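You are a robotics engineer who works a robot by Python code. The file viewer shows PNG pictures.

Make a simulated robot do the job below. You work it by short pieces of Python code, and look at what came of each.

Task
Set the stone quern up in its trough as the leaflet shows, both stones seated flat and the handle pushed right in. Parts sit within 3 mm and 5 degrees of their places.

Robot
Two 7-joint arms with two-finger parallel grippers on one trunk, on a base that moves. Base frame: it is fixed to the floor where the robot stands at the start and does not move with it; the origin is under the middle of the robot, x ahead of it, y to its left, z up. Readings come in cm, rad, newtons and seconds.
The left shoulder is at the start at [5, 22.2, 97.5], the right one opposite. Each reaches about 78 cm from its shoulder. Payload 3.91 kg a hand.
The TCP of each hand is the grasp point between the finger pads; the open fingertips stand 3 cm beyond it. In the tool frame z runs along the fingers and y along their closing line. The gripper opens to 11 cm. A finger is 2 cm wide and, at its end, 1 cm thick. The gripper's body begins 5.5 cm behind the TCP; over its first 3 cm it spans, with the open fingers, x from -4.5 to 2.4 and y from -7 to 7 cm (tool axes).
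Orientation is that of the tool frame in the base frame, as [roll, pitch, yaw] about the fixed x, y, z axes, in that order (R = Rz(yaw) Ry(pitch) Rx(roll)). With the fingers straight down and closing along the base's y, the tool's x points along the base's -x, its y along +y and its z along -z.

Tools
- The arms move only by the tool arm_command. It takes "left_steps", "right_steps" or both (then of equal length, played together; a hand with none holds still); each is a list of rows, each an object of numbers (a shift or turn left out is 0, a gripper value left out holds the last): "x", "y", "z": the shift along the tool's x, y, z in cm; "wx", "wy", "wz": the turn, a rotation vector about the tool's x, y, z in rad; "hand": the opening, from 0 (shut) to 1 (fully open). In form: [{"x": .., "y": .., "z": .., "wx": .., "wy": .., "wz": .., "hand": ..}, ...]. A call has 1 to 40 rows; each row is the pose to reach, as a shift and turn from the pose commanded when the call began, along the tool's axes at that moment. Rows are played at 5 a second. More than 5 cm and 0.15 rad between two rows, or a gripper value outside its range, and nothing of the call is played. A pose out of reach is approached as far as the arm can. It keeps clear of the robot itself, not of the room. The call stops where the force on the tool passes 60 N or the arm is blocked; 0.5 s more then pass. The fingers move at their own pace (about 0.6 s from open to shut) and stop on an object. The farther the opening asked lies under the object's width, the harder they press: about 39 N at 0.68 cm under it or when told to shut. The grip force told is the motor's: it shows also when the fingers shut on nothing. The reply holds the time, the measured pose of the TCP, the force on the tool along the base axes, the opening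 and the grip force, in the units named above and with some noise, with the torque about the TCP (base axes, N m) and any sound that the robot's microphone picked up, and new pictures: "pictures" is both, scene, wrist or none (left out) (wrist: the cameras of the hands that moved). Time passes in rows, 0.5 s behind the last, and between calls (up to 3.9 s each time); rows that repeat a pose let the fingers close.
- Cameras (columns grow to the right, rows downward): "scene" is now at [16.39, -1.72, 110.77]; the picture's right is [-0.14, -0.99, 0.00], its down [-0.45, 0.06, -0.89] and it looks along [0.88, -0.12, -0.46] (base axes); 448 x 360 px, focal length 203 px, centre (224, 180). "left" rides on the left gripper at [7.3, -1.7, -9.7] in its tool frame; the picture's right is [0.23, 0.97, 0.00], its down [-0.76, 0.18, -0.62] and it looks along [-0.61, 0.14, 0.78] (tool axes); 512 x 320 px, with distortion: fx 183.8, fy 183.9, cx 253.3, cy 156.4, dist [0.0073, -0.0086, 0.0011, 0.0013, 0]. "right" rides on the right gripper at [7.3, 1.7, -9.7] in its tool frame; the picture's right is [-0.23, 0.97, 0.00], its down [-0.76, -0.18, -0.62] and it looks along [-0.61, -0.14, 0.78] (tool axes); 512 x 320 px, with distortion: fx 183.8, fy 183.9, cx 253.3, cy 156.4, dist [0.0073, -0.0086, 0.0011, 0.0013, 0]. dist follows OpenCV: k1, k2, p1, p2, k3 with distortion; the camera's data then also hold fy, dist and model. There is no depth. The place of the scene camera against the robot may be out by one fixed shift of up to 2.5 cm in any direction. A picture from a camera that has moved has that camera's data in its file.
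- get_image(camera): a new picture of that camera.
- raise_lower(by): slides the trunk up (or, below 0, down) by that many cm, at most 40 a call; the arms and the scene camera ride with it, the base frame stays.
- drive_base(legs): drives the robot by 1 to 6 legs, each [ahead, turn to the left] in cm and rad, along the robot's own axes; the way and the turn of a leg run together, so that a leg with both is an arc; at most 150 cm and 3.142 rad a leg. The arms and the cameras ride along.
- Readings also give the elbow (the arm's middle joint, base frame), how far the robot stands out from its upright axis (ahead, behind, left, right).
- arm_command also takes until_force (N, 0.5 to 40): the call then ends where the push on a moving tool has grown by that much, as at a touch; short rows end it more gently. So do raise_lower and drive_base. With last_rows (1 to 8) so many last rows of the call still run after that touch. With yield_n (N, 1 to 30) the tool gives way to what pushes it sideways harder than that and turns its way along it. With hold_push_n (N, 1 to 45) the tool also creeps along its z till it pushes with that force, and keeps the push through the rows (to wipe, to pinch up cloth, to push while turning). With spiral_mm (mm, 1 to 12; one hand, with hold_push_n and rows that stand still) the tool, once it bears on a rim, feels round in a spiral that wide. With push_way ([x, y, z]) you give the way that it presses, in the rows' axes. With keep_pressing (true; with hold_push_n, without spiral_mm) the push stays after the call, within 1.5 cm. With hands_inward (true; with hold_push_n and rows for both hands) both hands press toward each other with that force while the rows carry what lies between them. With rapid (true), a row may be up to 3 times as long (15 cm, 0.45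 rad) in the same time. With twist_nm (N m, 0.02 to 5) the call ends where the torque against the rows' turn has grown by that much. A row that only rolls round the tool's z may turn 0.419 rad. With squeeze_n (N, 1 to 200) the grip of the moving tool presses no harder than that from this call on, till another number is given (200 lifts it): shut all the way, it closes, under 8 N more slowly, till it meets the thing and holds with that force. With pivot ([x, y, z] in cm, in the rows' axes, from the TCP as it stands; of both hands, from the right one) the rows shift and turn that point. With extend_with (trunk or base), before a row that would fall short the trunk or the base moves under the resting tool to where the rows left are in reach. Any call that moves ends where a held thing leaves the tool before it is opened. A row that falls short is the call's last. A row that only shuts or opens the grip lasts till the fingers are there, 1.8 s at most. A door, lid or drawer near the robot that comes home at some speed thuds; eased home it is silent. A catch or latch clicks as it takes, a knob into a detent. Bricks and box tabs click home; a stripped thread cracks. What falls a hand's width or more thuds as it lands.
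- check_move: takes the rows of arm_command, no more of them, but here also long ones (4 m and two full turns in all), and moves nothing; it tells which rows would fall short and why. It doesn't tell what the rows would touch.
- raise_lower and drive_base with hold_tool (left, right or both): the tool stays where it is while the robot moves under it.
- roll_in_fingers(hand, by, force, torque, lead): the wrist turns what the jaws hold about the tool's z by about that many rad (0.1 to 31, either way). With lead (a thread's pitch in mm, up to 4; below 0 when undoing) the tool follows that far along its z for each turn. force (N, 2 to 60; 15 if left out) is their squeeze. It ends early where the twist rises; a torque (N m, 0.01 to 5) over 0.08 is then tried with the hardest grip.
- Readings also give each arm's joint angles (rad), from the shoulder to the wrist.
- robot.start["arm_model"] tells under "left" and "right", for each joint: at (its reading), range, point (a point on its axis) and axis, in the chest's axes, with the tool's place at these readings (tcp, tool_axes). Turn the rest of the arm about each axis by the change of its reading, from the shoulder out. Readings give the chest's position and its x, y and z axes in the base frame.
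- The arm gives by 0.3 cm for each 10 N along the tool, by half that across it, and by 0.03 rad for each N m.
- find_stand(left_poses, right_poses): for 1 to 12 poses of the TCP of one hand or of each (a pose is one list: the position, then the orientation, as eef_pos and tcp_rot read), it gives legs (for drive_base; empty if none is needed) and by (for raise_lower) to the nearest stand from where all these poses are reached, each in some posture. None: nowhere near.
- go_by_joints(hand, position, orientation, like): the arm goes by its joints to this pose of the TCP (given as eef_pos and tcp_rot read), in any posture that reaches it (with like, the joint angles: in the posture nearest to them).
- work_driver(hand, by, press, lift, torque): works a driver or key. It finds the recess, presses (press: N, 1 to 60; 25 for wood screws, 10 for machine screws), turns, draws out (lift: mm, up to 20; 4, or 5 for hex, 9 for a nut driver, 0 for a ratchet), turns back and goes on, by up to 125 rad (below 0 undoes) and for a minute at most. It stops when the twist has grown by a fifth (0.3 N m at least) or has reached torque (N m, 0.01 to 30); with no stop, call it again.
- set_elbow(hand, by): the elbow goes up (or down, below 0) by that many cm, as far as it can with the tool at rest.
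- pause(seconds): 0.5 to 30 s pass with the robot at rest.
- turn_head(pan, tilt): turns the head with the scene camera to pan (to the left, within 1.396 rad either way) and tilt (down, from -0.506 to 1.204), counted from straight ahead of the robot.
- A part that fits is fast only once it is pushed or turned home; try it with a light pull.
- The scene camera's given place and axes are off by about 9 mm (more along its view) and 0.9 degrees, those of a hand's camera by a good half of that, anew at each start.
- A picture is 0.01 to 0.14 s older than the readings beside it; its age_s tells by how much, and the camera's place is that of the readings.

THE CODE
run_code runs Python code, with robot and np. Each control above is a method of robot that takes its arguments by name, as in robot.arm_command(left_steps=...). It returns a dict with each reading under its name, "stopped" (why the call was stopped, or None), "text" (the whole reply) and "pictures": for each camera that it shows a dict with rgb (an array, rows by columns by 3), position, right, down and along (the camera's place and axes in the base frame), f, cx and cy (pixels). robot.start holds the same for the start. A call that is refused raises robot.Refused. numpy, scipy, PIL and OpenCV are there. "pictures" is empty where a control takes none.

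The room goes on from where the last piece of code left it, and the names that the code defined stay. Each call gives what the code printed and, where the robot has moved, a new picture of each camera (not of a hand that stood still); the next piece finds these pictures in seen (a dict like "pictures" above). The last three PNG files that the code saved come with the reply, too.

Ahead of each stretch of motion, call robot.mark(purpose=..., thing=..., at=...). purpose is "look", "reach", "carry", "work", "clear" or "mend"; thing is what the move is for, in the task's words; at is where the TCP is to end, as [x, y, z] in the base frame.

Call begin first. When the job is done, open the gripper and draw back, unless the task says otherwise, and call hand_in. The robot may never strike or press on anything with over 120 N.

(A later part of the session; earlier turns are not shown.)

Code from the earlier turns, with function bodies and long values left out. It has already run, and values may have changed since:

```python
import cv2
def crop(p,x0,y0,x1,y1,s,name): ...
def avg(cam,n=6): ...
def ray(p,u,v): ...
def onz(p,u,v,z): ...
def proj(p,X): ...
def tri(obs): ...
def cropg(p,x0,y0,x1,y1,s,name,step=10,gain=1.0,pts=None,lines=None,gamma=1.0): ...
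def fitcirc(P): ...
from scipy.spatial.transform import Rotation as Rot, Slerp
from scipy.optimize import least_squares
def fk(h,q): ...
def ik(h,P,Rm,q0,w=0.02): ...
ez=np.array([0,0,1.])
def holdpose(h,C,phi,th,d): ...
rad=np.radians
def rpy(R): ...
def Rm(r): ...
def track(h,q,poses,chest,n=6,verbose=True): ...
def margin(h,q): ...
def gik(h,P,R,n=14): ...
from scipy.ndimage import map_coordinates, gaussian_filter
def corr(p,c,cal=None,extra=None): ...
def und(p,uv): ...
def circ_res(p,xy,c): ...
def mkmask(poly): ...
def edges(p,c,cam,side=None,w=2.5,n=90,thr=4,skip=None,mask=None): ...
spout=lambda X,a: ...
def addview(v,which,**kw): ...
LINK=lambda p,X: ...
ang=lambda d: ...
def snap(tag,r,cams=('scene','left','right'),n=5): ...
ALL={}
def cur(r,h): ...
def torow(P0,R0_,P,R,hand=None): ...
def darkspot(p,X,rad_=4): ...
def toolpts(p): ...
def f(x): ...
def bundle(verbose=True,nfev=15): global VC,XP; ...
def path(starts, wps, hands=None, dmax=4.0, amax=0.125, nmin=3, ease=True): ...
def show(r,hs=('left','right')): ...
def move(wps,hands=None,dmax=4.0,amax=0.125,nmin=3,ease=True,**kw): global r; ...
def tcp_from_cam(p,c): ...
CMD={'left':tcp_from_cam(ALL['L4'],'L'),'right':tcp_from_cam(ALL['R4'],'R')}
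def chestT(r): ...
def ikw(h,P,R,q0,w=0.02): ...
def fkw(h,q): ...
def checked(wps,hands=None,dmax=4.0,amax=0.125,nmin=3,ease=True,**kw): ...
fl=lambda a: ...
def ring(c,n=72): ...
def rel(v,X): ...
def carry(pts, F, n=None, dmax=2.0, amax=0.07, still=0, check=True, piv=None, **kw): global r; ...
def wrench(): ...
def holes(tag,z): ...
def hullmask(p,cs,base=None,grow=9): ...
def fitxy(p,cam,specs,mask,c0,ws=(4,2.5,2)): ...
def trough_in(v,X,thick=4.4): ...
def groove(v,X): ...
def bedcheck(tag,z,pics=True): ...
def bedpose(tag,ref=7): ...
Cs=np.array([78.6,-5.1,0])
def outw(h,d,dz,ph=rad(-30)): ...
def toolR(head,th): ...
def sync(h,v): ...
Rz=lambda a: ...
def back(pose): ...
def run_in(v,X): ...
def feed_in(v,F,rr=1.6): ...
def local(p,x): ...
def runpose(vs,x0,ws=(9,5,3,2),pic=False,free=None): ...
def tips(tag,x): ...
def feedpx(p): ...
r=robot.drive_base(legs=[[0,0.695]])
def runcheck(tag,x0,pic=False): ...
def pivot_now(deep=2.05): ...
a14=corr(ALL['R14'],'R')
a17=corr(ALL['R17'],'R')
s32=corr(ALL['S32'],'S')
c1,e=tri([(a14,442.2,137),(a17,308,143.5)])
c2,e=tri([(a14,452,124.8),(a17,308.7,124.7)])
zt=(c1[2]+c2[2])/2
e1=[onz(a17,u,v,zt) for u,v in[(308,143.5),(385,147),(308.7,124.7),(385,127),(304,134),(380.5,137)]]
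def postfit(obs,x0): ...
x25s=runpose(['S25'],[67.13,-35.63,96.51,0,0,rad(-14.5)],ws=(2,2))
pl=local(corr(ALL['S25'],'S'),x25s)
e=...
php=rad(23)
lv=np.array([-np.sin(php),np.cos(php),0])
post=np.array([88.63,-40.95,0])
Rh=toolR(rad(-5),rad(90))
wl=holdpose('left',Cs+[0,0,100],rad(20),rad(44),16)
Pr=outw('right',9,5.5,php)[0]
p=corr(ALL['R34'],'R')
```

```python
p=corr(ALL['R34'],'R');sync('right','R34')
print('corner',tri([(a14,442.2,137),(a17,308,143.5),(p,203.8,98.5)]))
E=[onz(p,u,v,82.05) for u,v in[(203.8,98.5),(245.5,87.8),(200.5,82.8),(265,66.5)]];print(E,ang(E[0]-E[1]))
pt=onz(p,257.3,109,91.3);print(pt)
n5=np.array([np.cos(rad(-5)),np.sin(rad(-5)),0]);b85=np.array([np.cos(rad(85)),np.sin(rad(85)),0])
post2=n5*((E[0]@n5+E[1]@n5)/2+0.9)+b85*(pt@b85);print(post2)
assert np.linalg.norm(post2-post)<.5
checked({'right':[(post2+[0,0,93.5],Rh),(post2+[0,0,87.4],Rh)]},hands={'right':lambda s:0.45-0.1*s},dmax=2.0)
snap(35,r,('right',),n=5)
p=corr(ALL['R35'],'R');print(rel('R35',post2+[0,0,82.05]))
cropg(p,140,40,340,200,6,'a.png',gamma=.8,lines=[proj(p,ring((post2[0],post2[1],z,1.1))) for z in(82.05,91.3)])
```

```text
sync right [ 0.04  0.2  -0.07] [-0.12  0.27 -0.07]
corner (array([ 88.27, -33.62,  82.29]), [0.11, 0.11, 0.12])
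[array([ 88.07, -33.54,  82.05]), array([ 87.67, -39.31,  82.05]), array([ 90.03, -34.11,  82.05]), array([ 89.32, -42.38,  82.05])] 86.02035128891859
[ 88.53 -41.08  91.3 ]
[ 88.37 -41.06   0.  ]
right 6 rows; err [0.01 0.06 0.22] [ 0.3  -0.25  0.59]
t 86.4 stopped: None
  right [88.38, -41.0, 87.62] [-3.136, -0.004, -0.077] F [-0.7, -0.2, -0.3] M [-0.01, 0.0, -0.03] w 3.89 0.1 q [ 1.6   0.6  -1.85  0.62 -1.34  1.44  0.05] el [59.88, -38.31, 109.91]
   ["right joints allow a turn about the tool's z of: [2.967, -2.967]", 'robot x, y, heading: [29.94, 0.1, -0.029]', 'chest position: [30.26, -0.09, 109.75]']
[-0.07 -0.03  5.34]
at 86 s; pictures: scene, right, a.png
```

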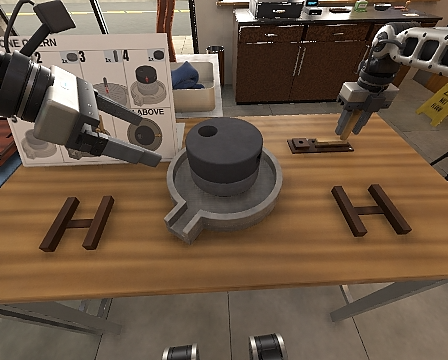

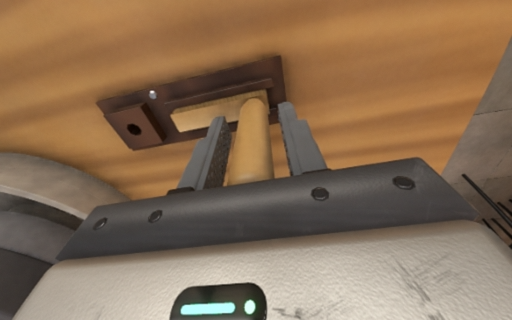

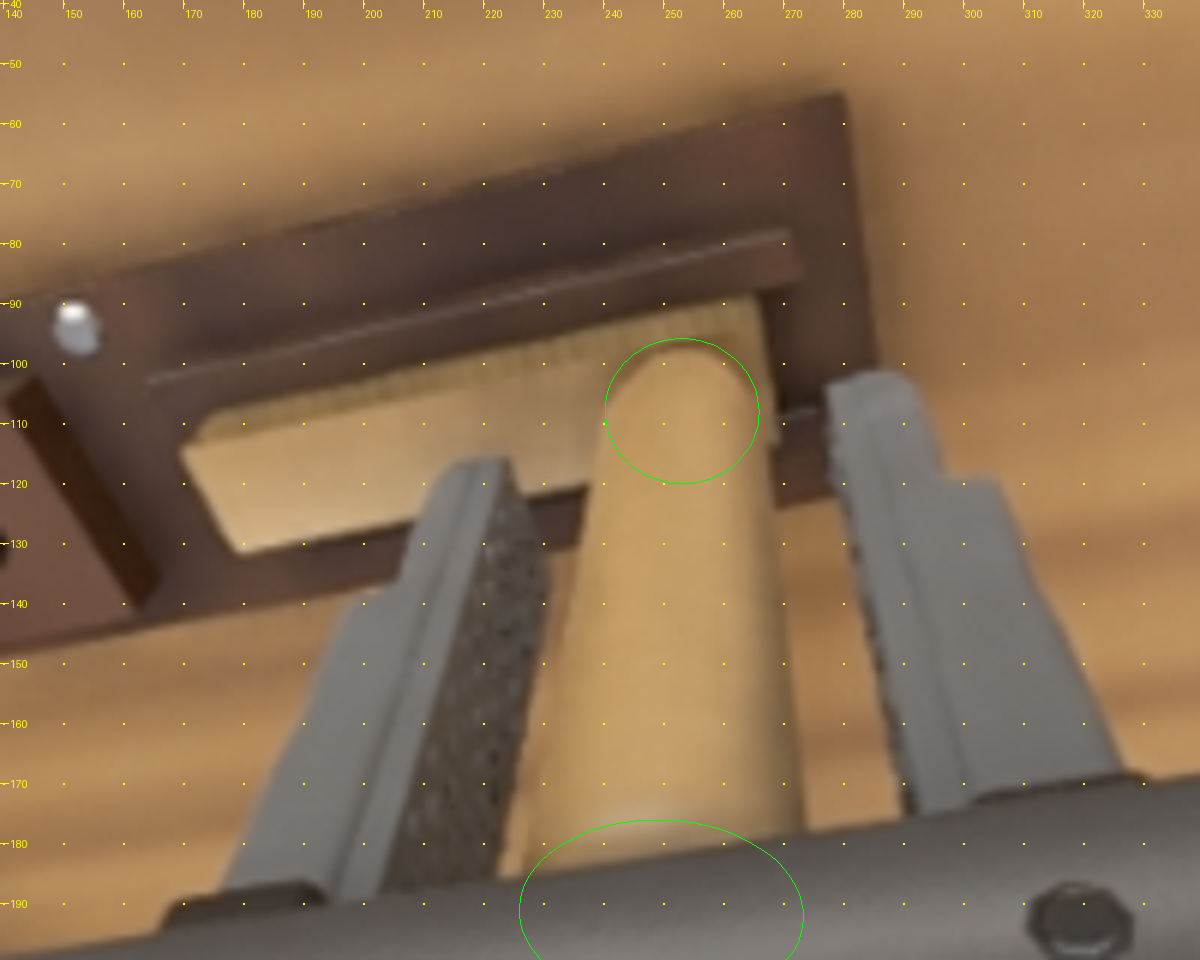

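```python
r=robot.arm_command(right_steps=[dict(x=0.,hand=0.0)]*2);show(r,['right'])
snap(36,r,('right',),n=5)
assert 1.8<r['right_gripper_width']<2.4
xs=runpose(['S34'],[78.8,-5.1,93.8,0,0,rad(50)],ws=(1.5,1.5,1.5))
AI=rad(50.1);ui=np.array([np.cos(AI),np.sin(AI),0]);ni=np.array([-np.sin(AI),np.cos(AI),0])
Cq=np.array([78.63,-5.05,0]);Ri=toolR(AI-rad(90),rad(90));Pi=Cq-16.45*ui+[0,0,97.95]
robot.mark(purpose='carry',thing='handle',at=fl(Pi))
checked({'right':[(post2+[0,0,90.4],Rh),(np.array([77.5,-31.5,97]),toolR(rad(-22),rad(90))),(Pi-1.2*ui-1.5*ni,toolR(rad(-38.5),rad(90))),(Pi,Ri)]},dmax=3.0)
snap(37,r,n=6)
def sockpts(C,a,z,hw=.91):
    u=np.array([np.cos(a),np.sin(a),0]);n=np.array([-np.sin(a),np.cos(a),0]);c=np.r_[C[:2],z]-7.75*u
    return np.array([c+i*hw*n+j*hw*ez for i,j in[(1,1),(-1,1),(-1,-1),(1,-1),(1,1)]])
p=corr(ALL['R37'],'R');ps=corr(ALL['S37'],'S')
cropg(p,125,80,275,170,9,'a.png',gamma=.55,lines=[proj(p,sockpts(Cq,AI,91.78))])
cropg(ALL['R36'],125,80,275,170,9,'b.png',gamma=.8)
cropg(ps,235,130,325,200,14,'c.png',gamma=.55,step=5,lines=[proj(ps,sockpts(xs,AI,xs[2]-2.07))])
```

```text
t 87.1 stopped: None
  right [88.37, -41.02, 87.63] [-3.136, -0.004, -0.079] F [-0.3, -0.3, -0.1] M [0.01, 0.01, -0.02] w 2.16 38.8 q [ 1.6   0.6  -1.85  0.62 -1.34  1.44  0.05] el [59.88, -38.31, 109.91]
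   ["right joints allow a turn about the tool's z of: [2.967, -2.967]", 'robot x, y, heading: [29.94, 0.1, -0.029]', 'chest position: [30.24, -0.09, 109.75]']
['S34'] [78.8  -5.11 93.79] tilt/yaw [ 0.17 -0.13 50.6 ] res 0.11 [97, 66, 60]
right 15 rows; err [-0.15 -0.    0.03] [-0.14 -0.4   0.31]
t 90.5 stopped: None
  right [67.93, -17.67, 97.98] [-3.139, -0.007, -0.691] F [0.2, 0.0, -0.1] M [0.0, -0.01, 0.02] w 2.16 38.5 q [ 2.05  0.8  -1.88  2.03 -1.27  1.46  1.83] el [54.2, -42.83, 119.29]
   ["right joints allow a turn about the tool's z of: [1.222, -4.887]", 'robot x, y, heading: [29.94, 0.1, -0.029]', 'chest position: [30.25, -0.08, 109.81]']
at 91 s; pictures: scene, right, a.png, b.png, c.png
```

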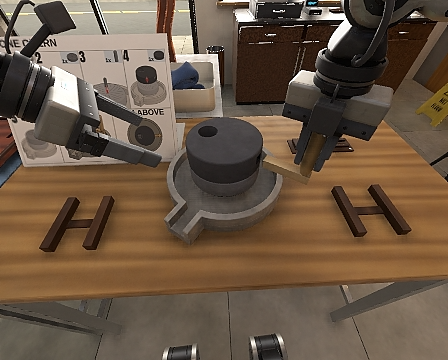

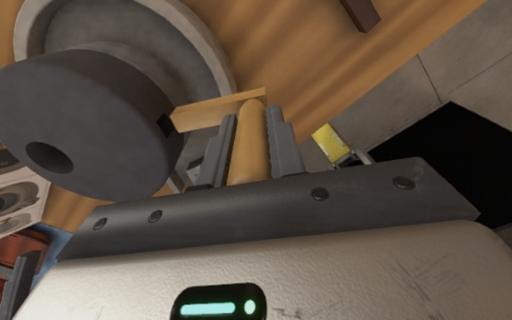

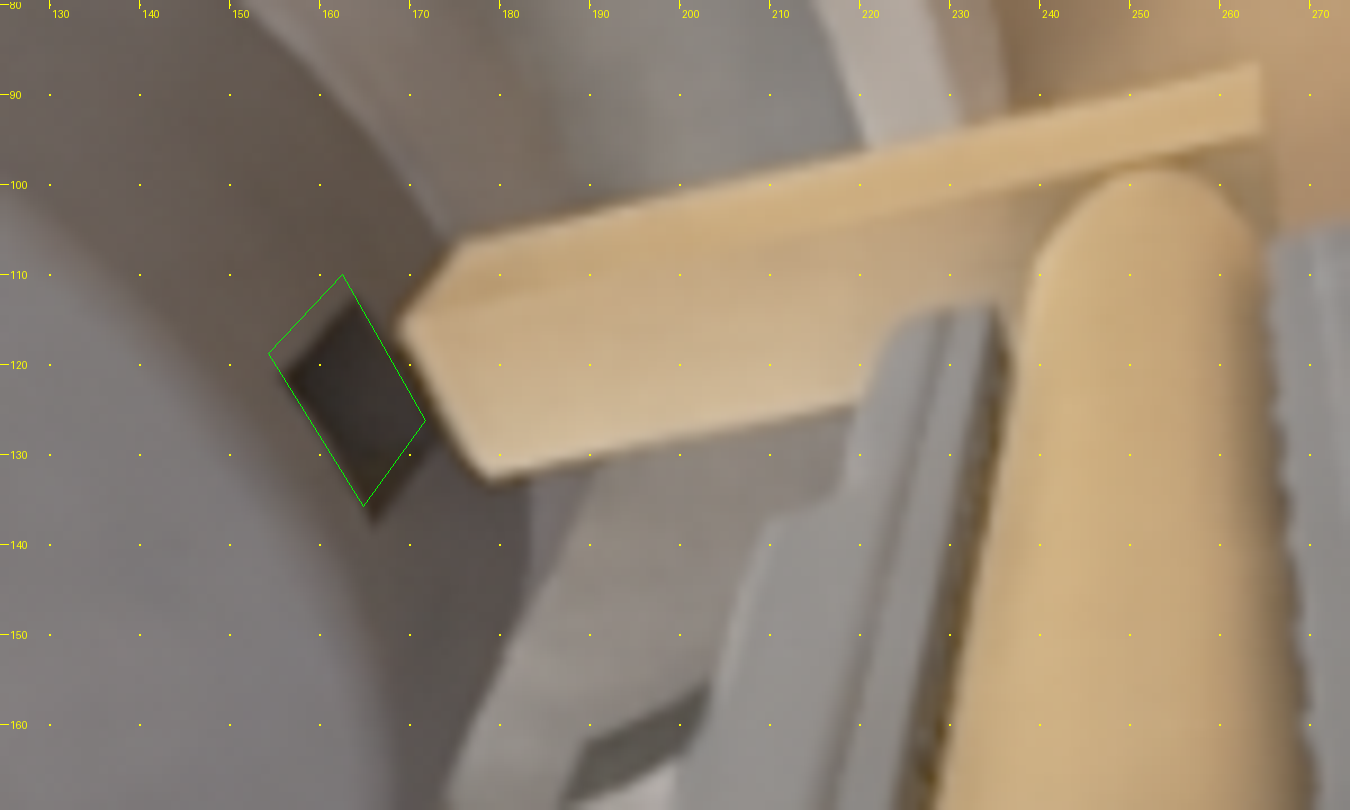

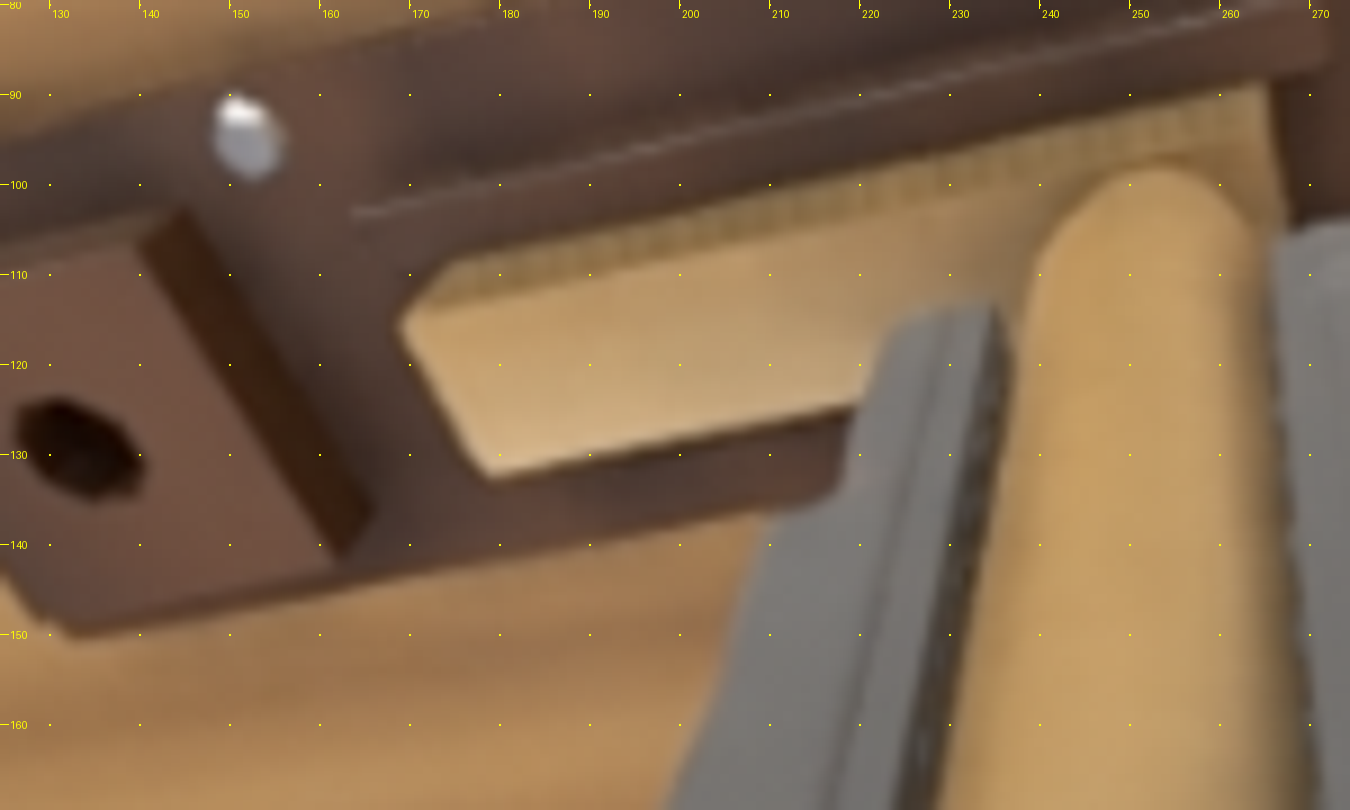

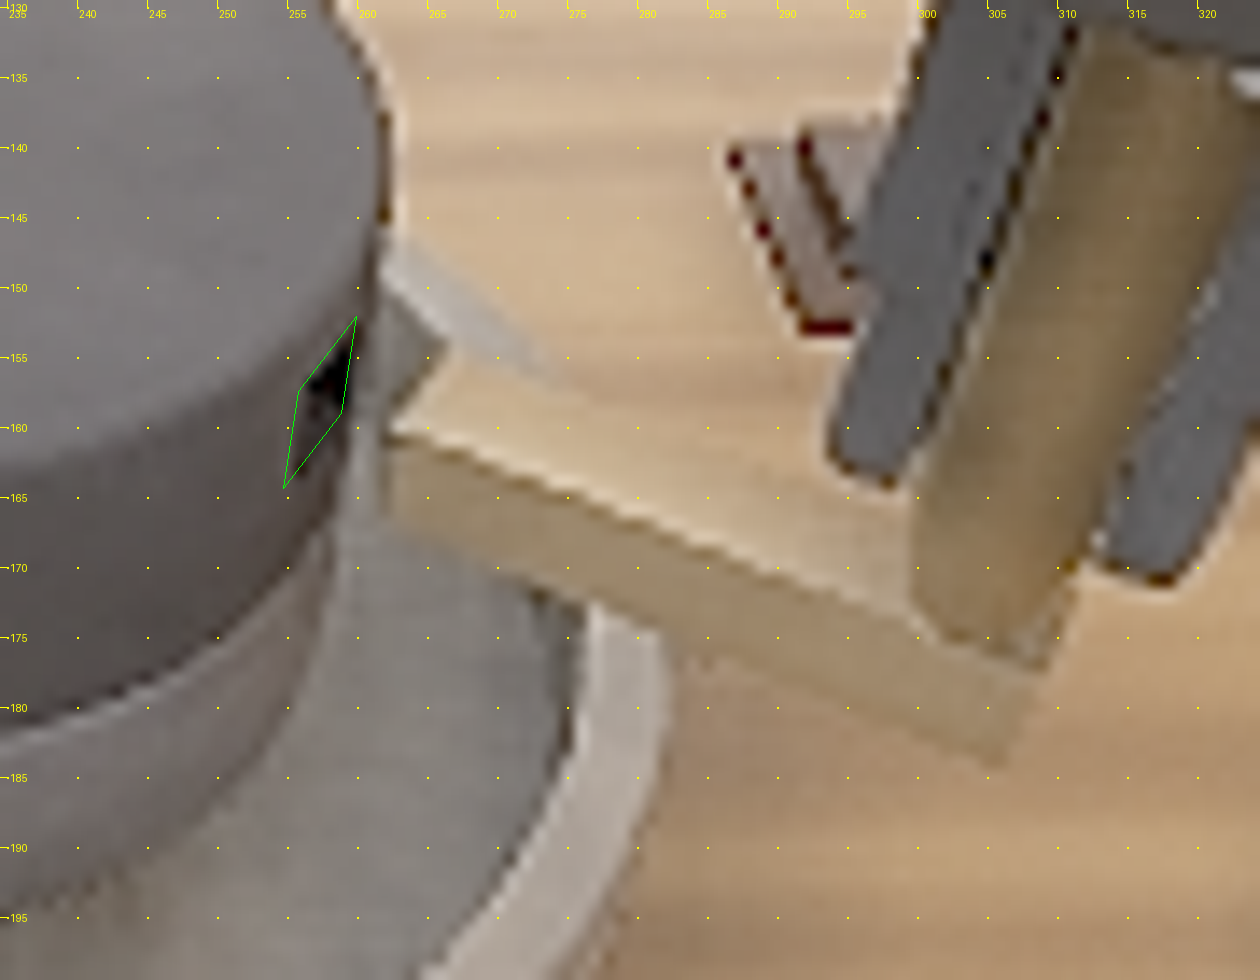

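```python
def line_edges(p,a,b,w=2.0,n=14,thr=3):
    a=np.array(a,float);b=np.array(b,float);t=(b-a)/np.linalg.norm(b-a);nn=np.array([t[1],-t[0]]);im=gaussian_filter(np.asarray(p['rgb'],float),(.5,.5,0));s=np.arange(-w,w+.01,.1);out=[]
    for k in np.linspace(0,1,n):
        u,v=a+(b-a)*k;g=lambda ss:np.stack([map_coordinates(im[...,c],[v+ss*nn[1],u+ss*nn[0]],order=1) for c in range(3)],1)
        G=np.linalg.norm(g(s+.7)-g(s-.7),axis=1);j=G.argmax()
        if G[j]>thr and 1<j<len(s)-2:
            m=(G>.75*G[j])&(abs(s-s[j])<1.5);ww=G[m]-.75*G[j];out.append([u,v]+nn*(s[m]*ww).sum()/ww.sum())
    return np.array(out)
def lres(p,A,B,E):
    a,b=proj(p,[A,B]);t=(b-a)/np.linalg.norm(b-a);return (E-a)@[t[1],-t[0]]
P,R=tcp_from_cam(ALL['R37'],'R');print('tcp',(P-Cq)@ui,(P-Cq)@ni,P[2])
barE=[(p,1,1,line_edges(p,(181,132.5),(217,125))),(p,-1,-1,line_edges(p,(178,106),(262,86.8))),(p,-1,1,line_edges(p,(235,100.3),(262,94.8))),
      (ps,1,1,line_edges(ps,(264,161),(298,173.3),1.5,30)),(ps,1,-1,line_edges(ps,(264,167.7),(304,183.5),1.5,30)),(ps,-1,1,line_edges(ps,(268,154.8),(275,157.3),1.5,8))]
sockE=[((1,1),(-1,1),line_edges(p,(164.3,135.8),(157.3,123.8))),((-1,1),(-1,-1),line_edges(p,(157.3,119.7),(162.3,114.2))),((1,1),(1,-1),line_edges(p,(167.3,136.3),(171,131))),((-1,-1),(1,-1),line_edges(p,(164.7,113.8),(166.2,116.5),1.3,5))]
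for bw in(.88,):
    def f(x):
        d=ui+x[2]*ni+x[3]*ez;out=[]
        for q,i,j,E in barE:
            c=(Cq if q is p else np.r_[xs[:2],0])-7.75*ui+(x[0]+i*x[4])*ni+(x[1]+j*x[4])*ez
            out.append(lres(q,c,c-9*d,E)/np.sqrt(len(E)))
        return np.concatenate(out)
    s=least_squares(f,[0,91.7,0,0,.9],loss='soft_l1',f_scale=.1);print('bar n,z',s.x[:2],'yaw,pitch',np.degrees(s.x[2:4]),'hw',s.x[4]);xb=s.x
def f(x):
    c=lambda i,j:Cq-(7.75+x[1])*ui+(x[0]+i*x[2])*ni+(xs[2]-2.07+j*x[2])*ez
    return np.concatenate([lres(p,c(*a),c(*b),E)/np.sqrt(len(E)) for a,b,E in sockE if len(E)])
s=least_squares(f,[0,0,.9]);print('socket n, radial, hw',s.x,'z',xs[2]-2.07)
xr=runpose(['R37'],np.r_[Cq[:2],93.85,0,0,AI],ws=(4,2,2),free=[0,1,2,5],pic=True);print((xr[:3]-Cq)@ui,(xr[:3]-Cq)@ni)
xl=runpose(['L37'],np.r_[Cq[:2],93.85,0,0,AI],ws=(4,2,2),free=[0,1,2,5])
cropg(ps,248,145,278,172,36,'c.png',gamma=.45,step=5,lines=[proj(ps,sockpts(xs,AI,xs[2]-2.07))])
```

```text
tcp -16.534959135719077 0.09470281749144806 97.82723572844147
bar n,z [-0.04 91.74] yaw,pitch [ 0.15 -0.18] hw 0.9013342633017704
socket n, radial, hw [ 0.27 -0.01  0.93] z 91.71834890687182
['R37'] [78.45 -4.83 93.77] tilt/yaw [ 0.    0.   50.16] res 0.15 [37, 38, 60]
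0.049311483168634374 0.282020293988131
['L37'] [78.52 -5.09 93.98] tilt/yaw [ 0.    0.   50.93] res 0.12 [36, 52, 60]
at 91 s; pictures: R.png, c.png
```

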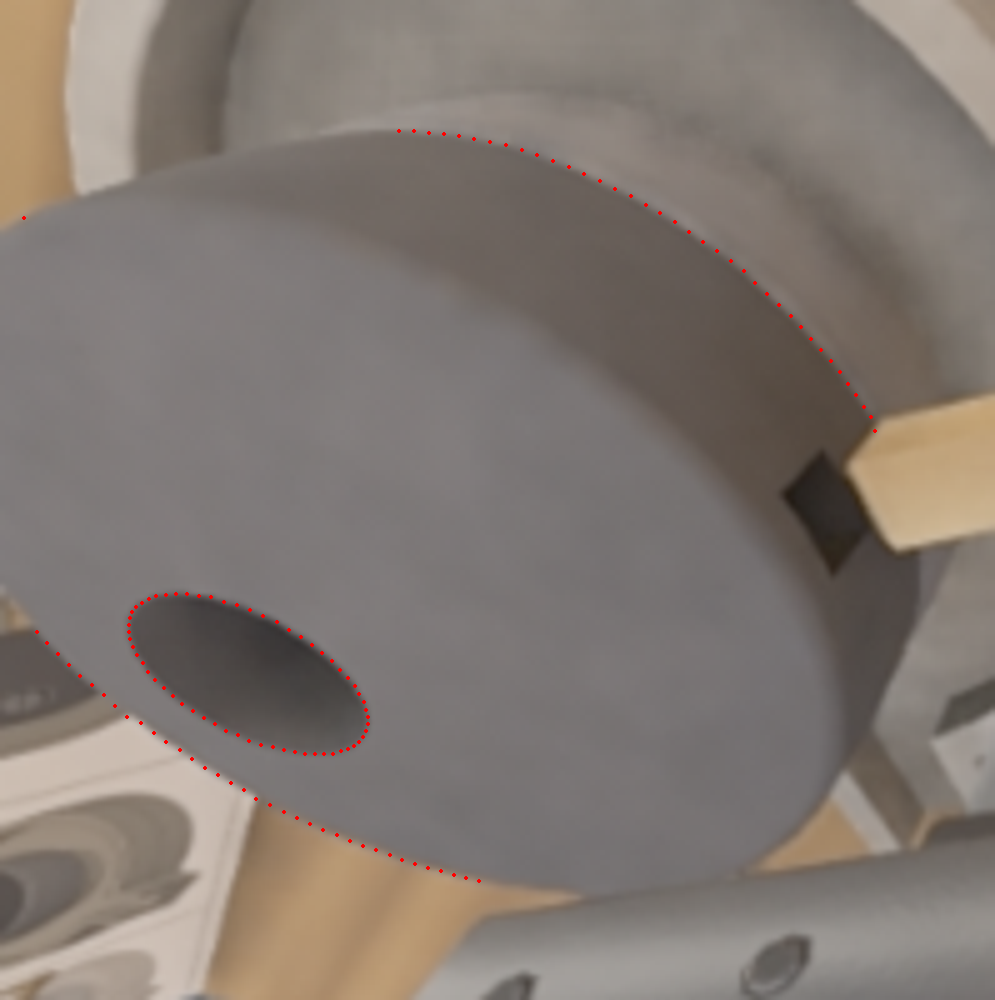

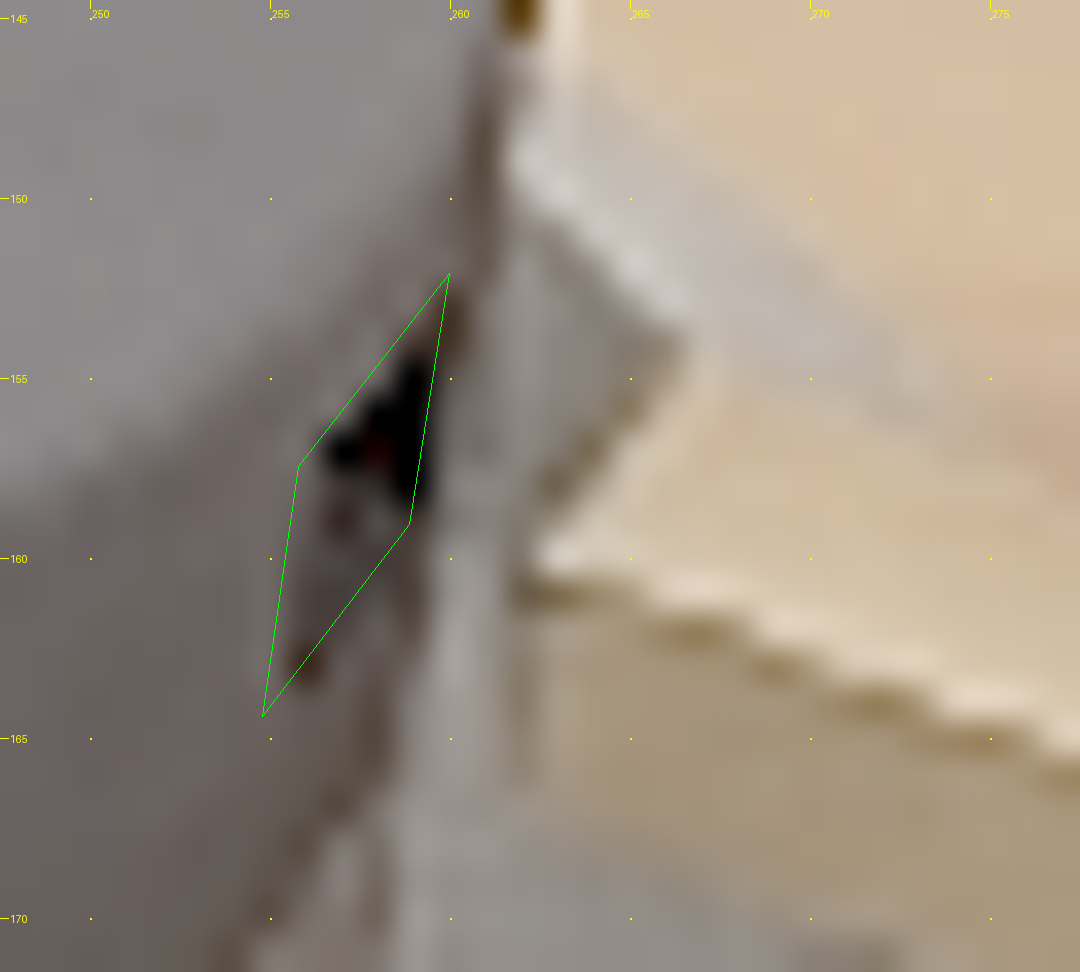

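```python
P0=CMD['right'][0]+0.27*ni+0.12*ez
robot.mark(purpose='work',thing='handle',at=fl(P0+4.3*ui))
def hstate(tag,pic=True):
    snap(tag,r,n=5);P,R=tcp_from_cam(ALL['R%d'%tag],'R');F=np.array(r['right_contact_force']);M=np.array(r['right_ft_torque'])
    B=P+R@[0,0,6.18]
    print('tcp u,n,z %.2f %.2f %.2f'%((P-Cq)@ui,(P-Cq)@ni,P[2]),'foot u %.2f'%((B-Cq)@ui),'F',np.array([F@ui,F@ni,F[2]]),'M',np.array([M@ui,M@ni,M[2]]),'rot',np.degrees(np.array([ui,ni,ez])@Rot.from_matrix(R@Ri.T).as_rotvec()))
    runpose(['L%d'%tag],xl,ws=(4,2,2),free=[0,1,2,5]);runpose(['S%d'%tag],xs,ws=(1.5,1.5))
    if pic:
        cropg(ALL['R%d'%tag],125,70,285,170,8,'a.png',gamma=.55)
        cropg(ALL['S%d'%tag],225,125,325,205,11,'c.png',gamma=.55,step=5)
checked({'right':[(P0+0.6*ui,Ri),(P0+2.3*ui,Ri)]},dmax=.35,until_force=6)
hstate(38)
```

```text
right 8 rows; err [-0.73 -0.63  0.02] [-0.22 -0.04  0.37]
t 92.5 stopped: stopped in row 7 (right hand): the force on the tool changed by as much as was asked; the commanded pose now lies on the row's line, as far along as the tool got
  right [68.62, -16.36, 98.09] [3.139, -0.003, -0.69] F [-0.9, -2.6, 0.0] M [-0.1, 0.05, -0.03] w 2.16 38.8 q [ 2.03  0.74 -1.87  1.99 -1.26  1.46  1.84] el [55.1, -41.63, 119.83]
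   ["right joints allow a turn about the tool's z of: [1.222, -4.887]", 'robot x, y, heading: [29.94, 0.1, -0.029]', 'chest position: [30.24, -0.11, 109.81]', "stopped in row 7 (right hand): the force on the tool changed by as much as was asked; the commanded pose now lies on the row's line, as far along as the tool got"]
tcp u,n,z -15.25 0.31 98.02 foot u -15.27 F [-2.57 -0.98  0.  ] M [-0.03  0.11 -0.03] rot [-0.2   0.22  0.29]
['L38'] [78.61 -5.1  93.88] tilt/yaw [ 0.    0.   50.61] res 0.11 [36, 52, 60]
['S38'] [78.84 -5.08 93.77] tilt/yaw [ 0.11 -0.13 50.51] res 0.10 [96, 66, 60]
at 92 s; pictures: scene, right, a.png, c.png
```

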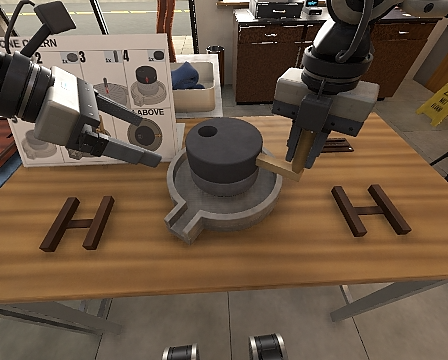

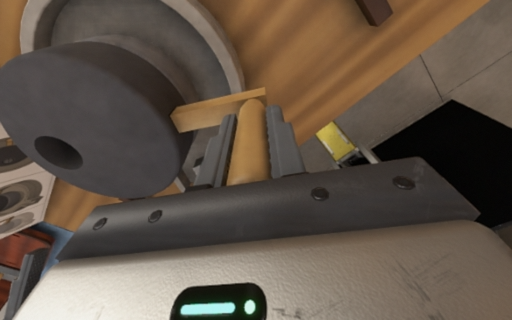

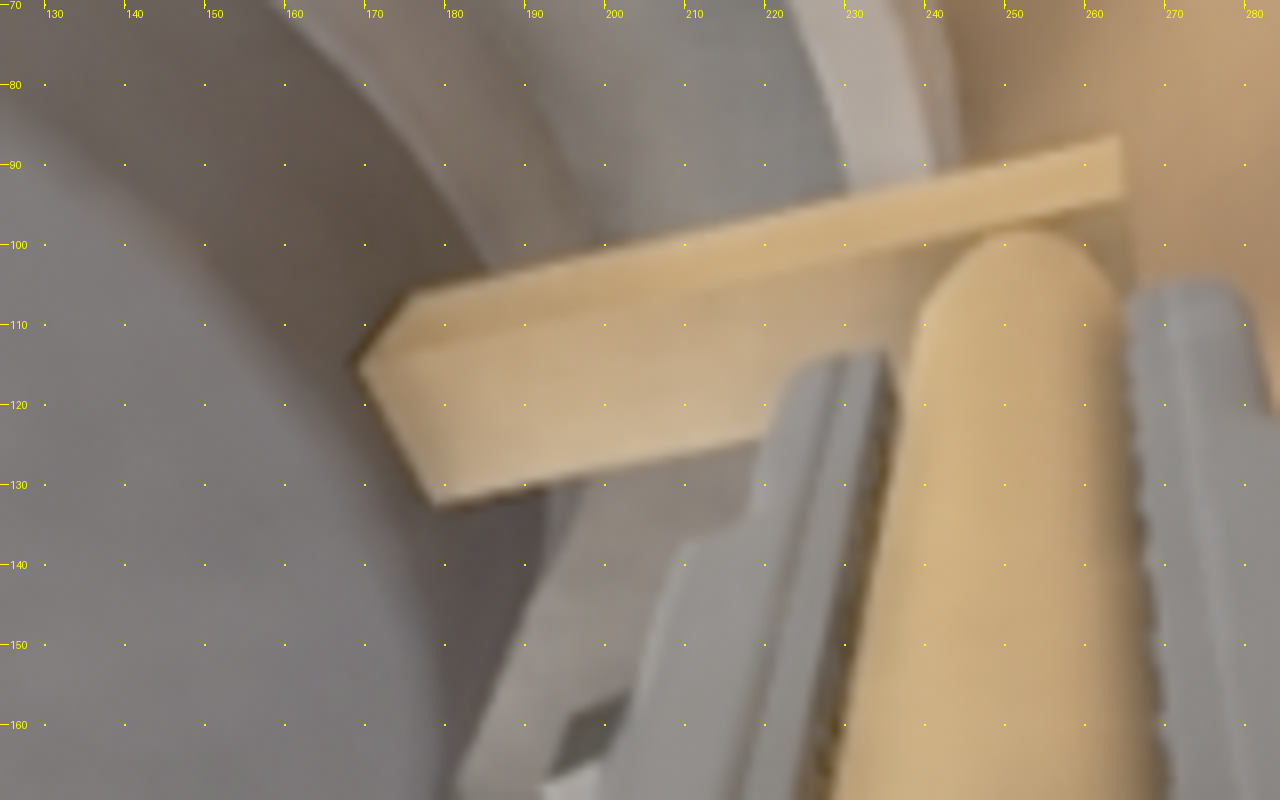

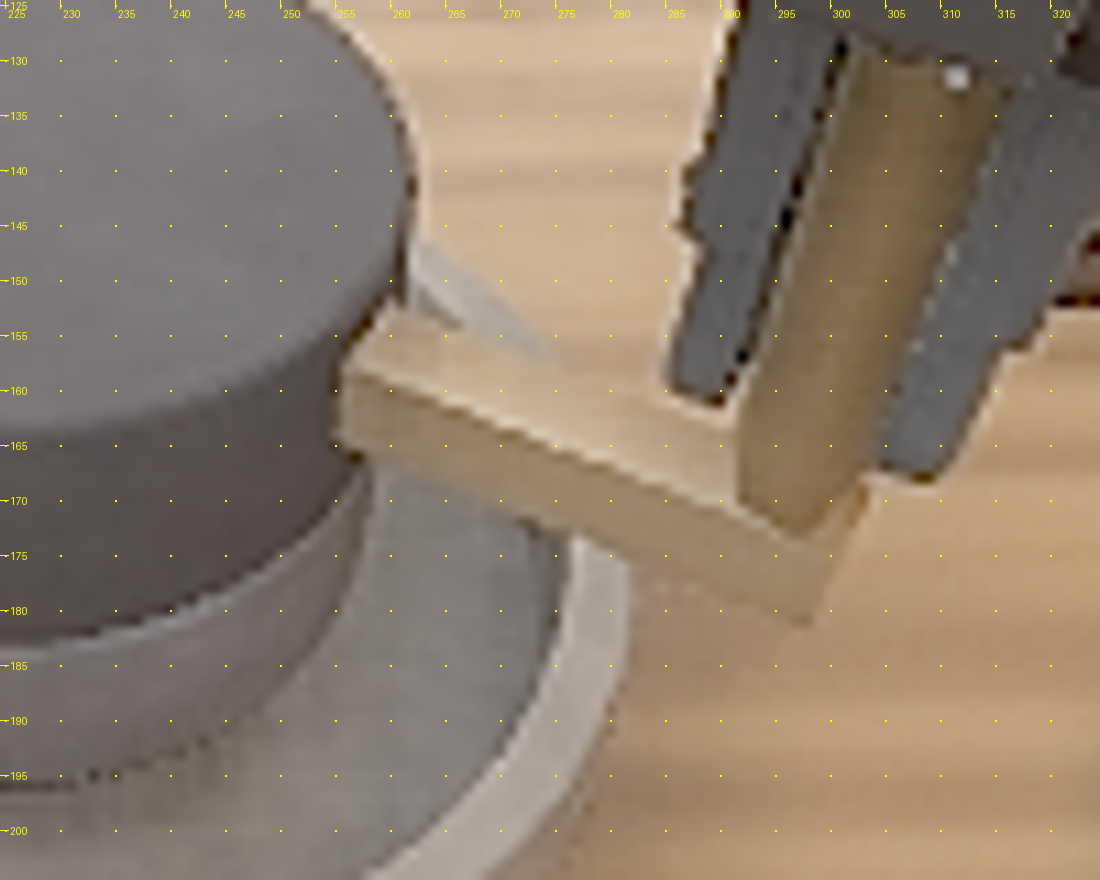

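```python
def offs(tag):
    v='R%d'%tag;p=corr(ALL[v],'R');x=runpose([v],xr,ws=(3,2,2),free=[0,1,2]);q=corr(ALL['S%d'%tag],'S')
    P,R=tcp_from_cam(ALL[v],'R');print('tcp rel runner',(P-x[:3])@ui,(P-x[:3])@ni,P[2]-x[2])
    EE=[(p,1,1,line_edges(p,(195,129.6),(217,125))),(p,-1,-1,line_edges(p,(195,102),(262,86.8)))]
    def f(y):
        return np.concatenate([lres(p,c,c-9*(ui+y[1]*ni),E) for p,i,j,E in EE for c in[x[:3]-7.75*ui+(y[0]+i*.9)*ni+(-2.05+j*.9)*ez]])
    print('R: n offset if level',least_squares(f,[0,0]).x)
offs(37);offs(38)
cropg(ALL['R38'],160,98,200,140,24,'a.png',gamma=.45,step=5)
cropg(ALL['S38'],248,145,278,172,36,'c.png',gamma=.45,step=5,lines=[proj(ps,sockpts(xs,AI,xs[2]-2.07))])
```

```text
['R37'] [78.45 -4.83 93.77] tilt/yaw [ 0.    0.   50.16] res 0.15 [37, 38, 60]
tcp rel runner -16.584220465714523 -0.1873394449857518 4.060374751128123
R: n offset if level [-0.3  0. ]
['R38'] [78.46 -4.95 93.76] tilt/yaw [ 0.    0.   50.16] res 0.17 [44, 41, 60]
tcp rel runner -15.21801280967138 0.1163649431191309 4.258675674415144
R: n offset if level [0.08 0.  ]
at 92 s; pictures: a.png, c.png
```

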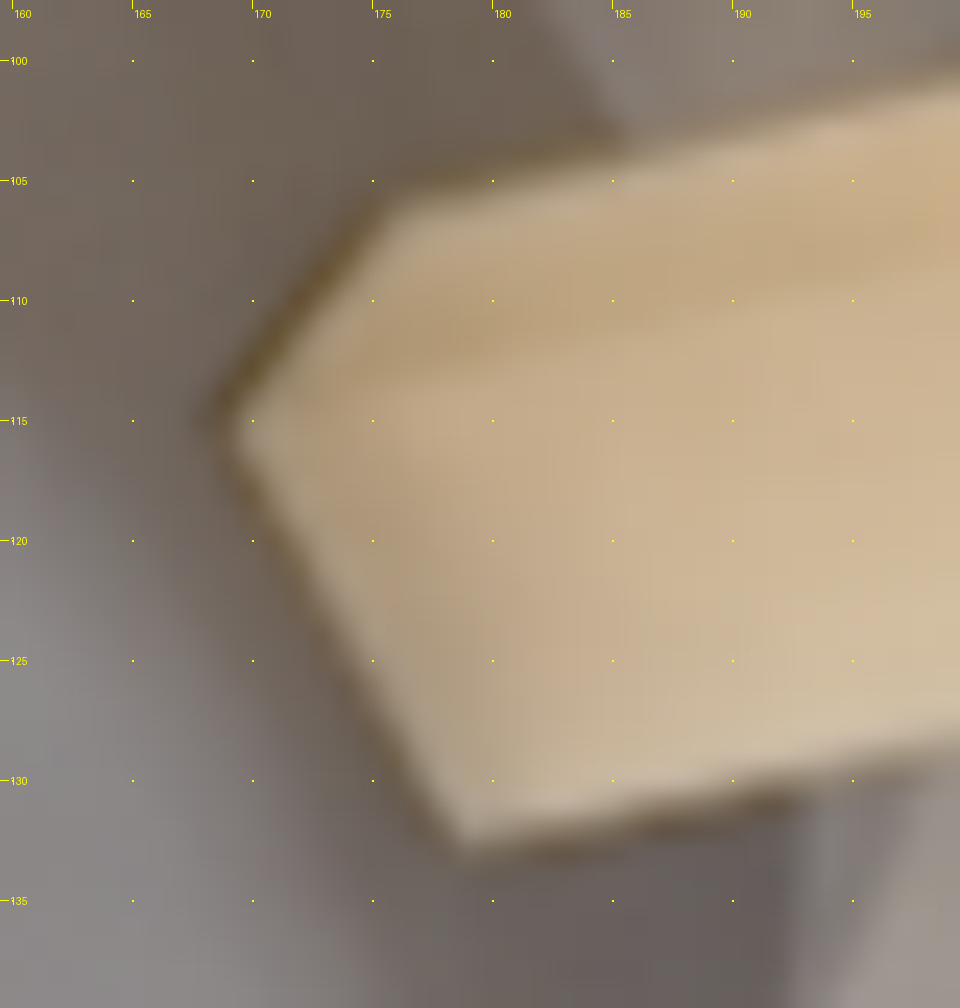

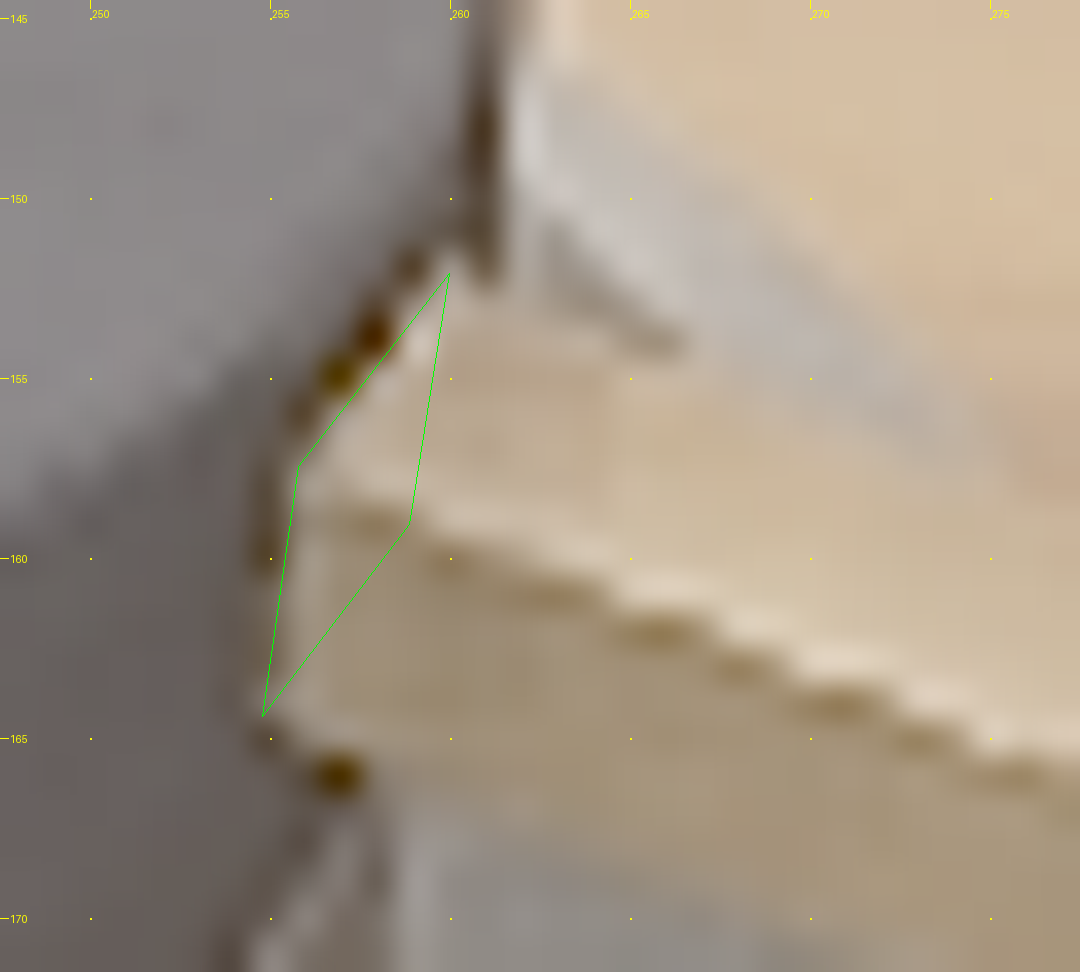

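```python
CMD['right']=(tcp_from_cam(ALL['R38'],'R')[0],Ri)
P0=CMD['right'][0]-0.12*ni
checked({'right':[(P0-0.05*ui,Ri),(P0+1.6*ui,Ri)]},dmax=.25,until_force=10)
hstate(39);offs(39)
```

```text
right 13 rows; err [ 0.06 -0.01  0.04] [ 0.01 -0.31  0.19]
t 95.5 stopped: None
  right [69.79, -15.41, 98.06] [-3.138, -0.004, -0.693] F [1.0, 0.0, -0.7] M [-0.01, 0.05, -0.01] w 2.16 38.5 q [ 2.02  0.69 -1.86  1.94 -1.26  1.46  1.83] el [55.95, -40.88, 119.84]
   ["right joints allow a turn about the tool's z of: [1.222, -4.887]", 'robot x, y, heading: [29.94, 0.1, -0.029]', 'chest position: [30.25, -0.09, 109.81]']
tcp u,n,z -13.58 0.26 98.06 foot u -13.56 F [ 0.64 -0.77 -0.7 ] M [ 0.03  0.04 -0.01] rot [-0.33 -0.19  0.4 ]
['L39'] [78.59 -5.09 93.89] tilt/yaw [ 0.    0.   50.56] res 0.11 [35, 52, 60]
['S39'] [78.81 -5.08 93.81] tilt/yaw [ 0.13 -0.05 50.55] res 0.11 [97, 66, 60]
['R39'] [78.43 -4.82 93.76] tilt/yaw [ 0.    0.   50.16] res 0.22 [74, 44, 60]
tcp rel runner -13.629795668498659 -0.0391308700977493 4.29962070490437
R: n offset if level [-0.02  0.01]
at 95 s; pictures: scene, right, a.png, c.png
```

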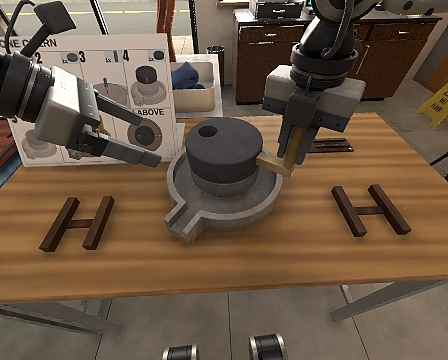

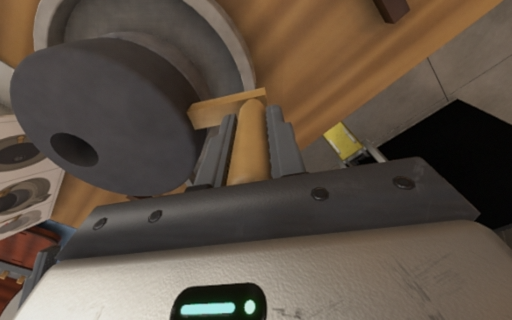

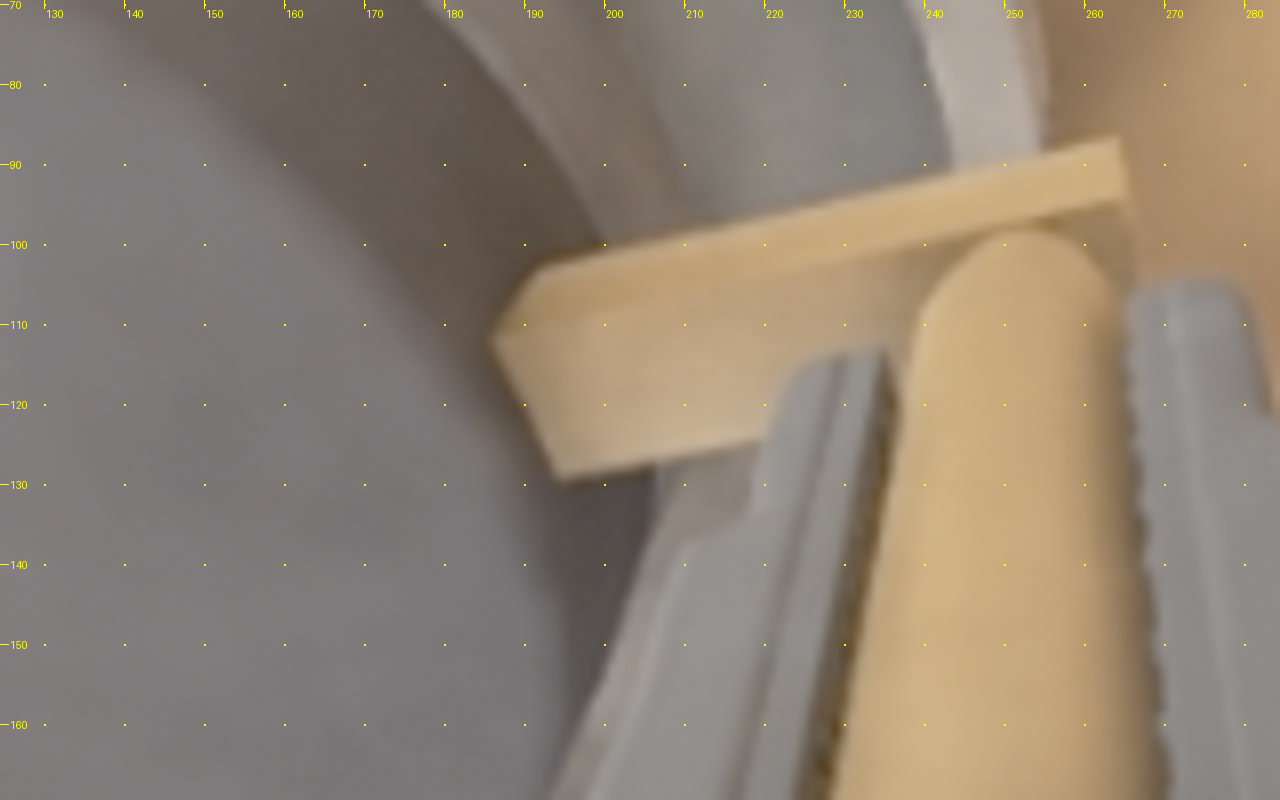

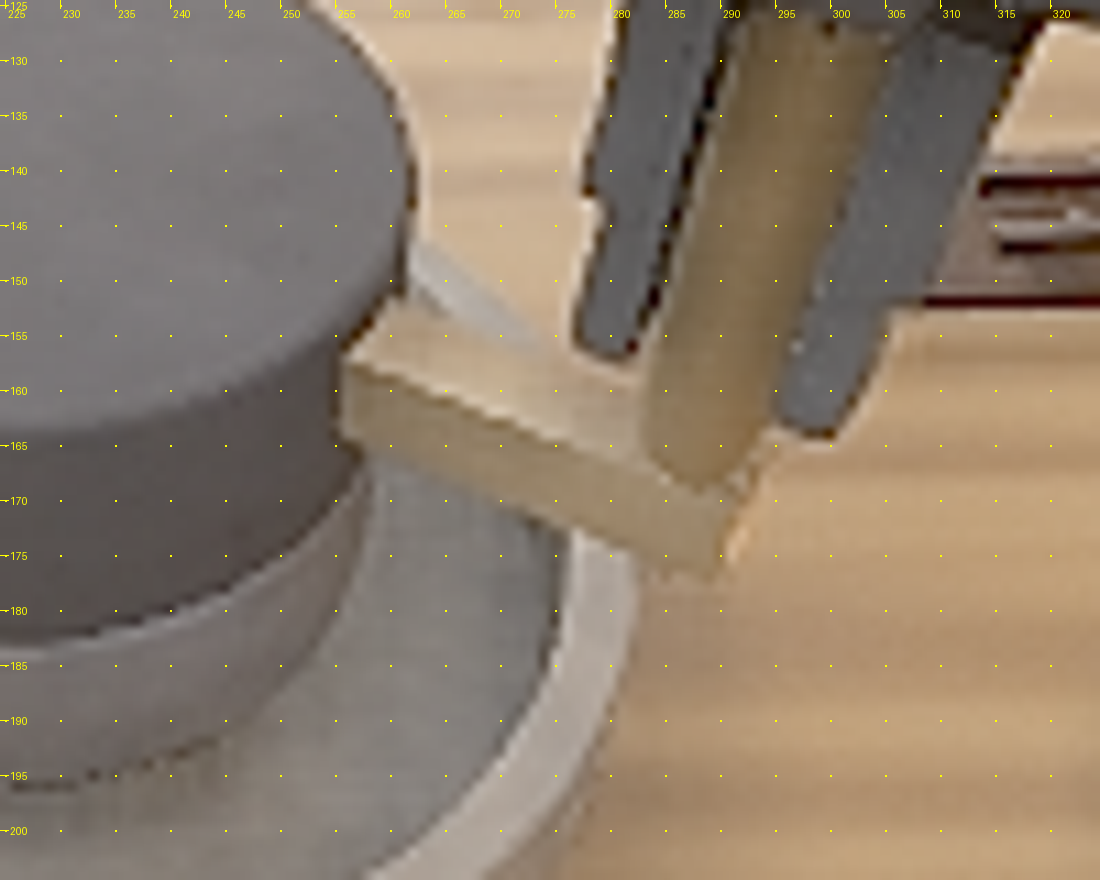

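```python
pl=corr(ALL['L39'],'L');pl['rgb']=np.mean([ALL['L%d'%k]['rgb'] for k in(37,38,39)],0)
A=np.array([87.65,6.25,81.5]);ex=np.array([np.cos(rad(85)),np.sin(rad(85)),0]);up=np.array([105.87,5.55,105.89])-[87.62,6.01,81.81];up-=ex*(up@ex);up/=np.linalg.norm(up)
uu,vv=np.meshgrid(np.linspace(14,1,1040),np.linspace(14,1,1040))
uv=proj(pl,A+uu.reshape(-1,1)*ex+vv.reshape(-1,1)*up).reshape(1040,1040,2).astype(np.float32)
im=cv2.remap(pl['rgb'].astype(np.float32),uv[...,0],uv[...,1],cv2.INTER_CUBIC)
cropg(im,0,0,1040,1040,1,'a.png',step=50,gamma=.55)
```

```text
at 95 s; pictures: a.png
```

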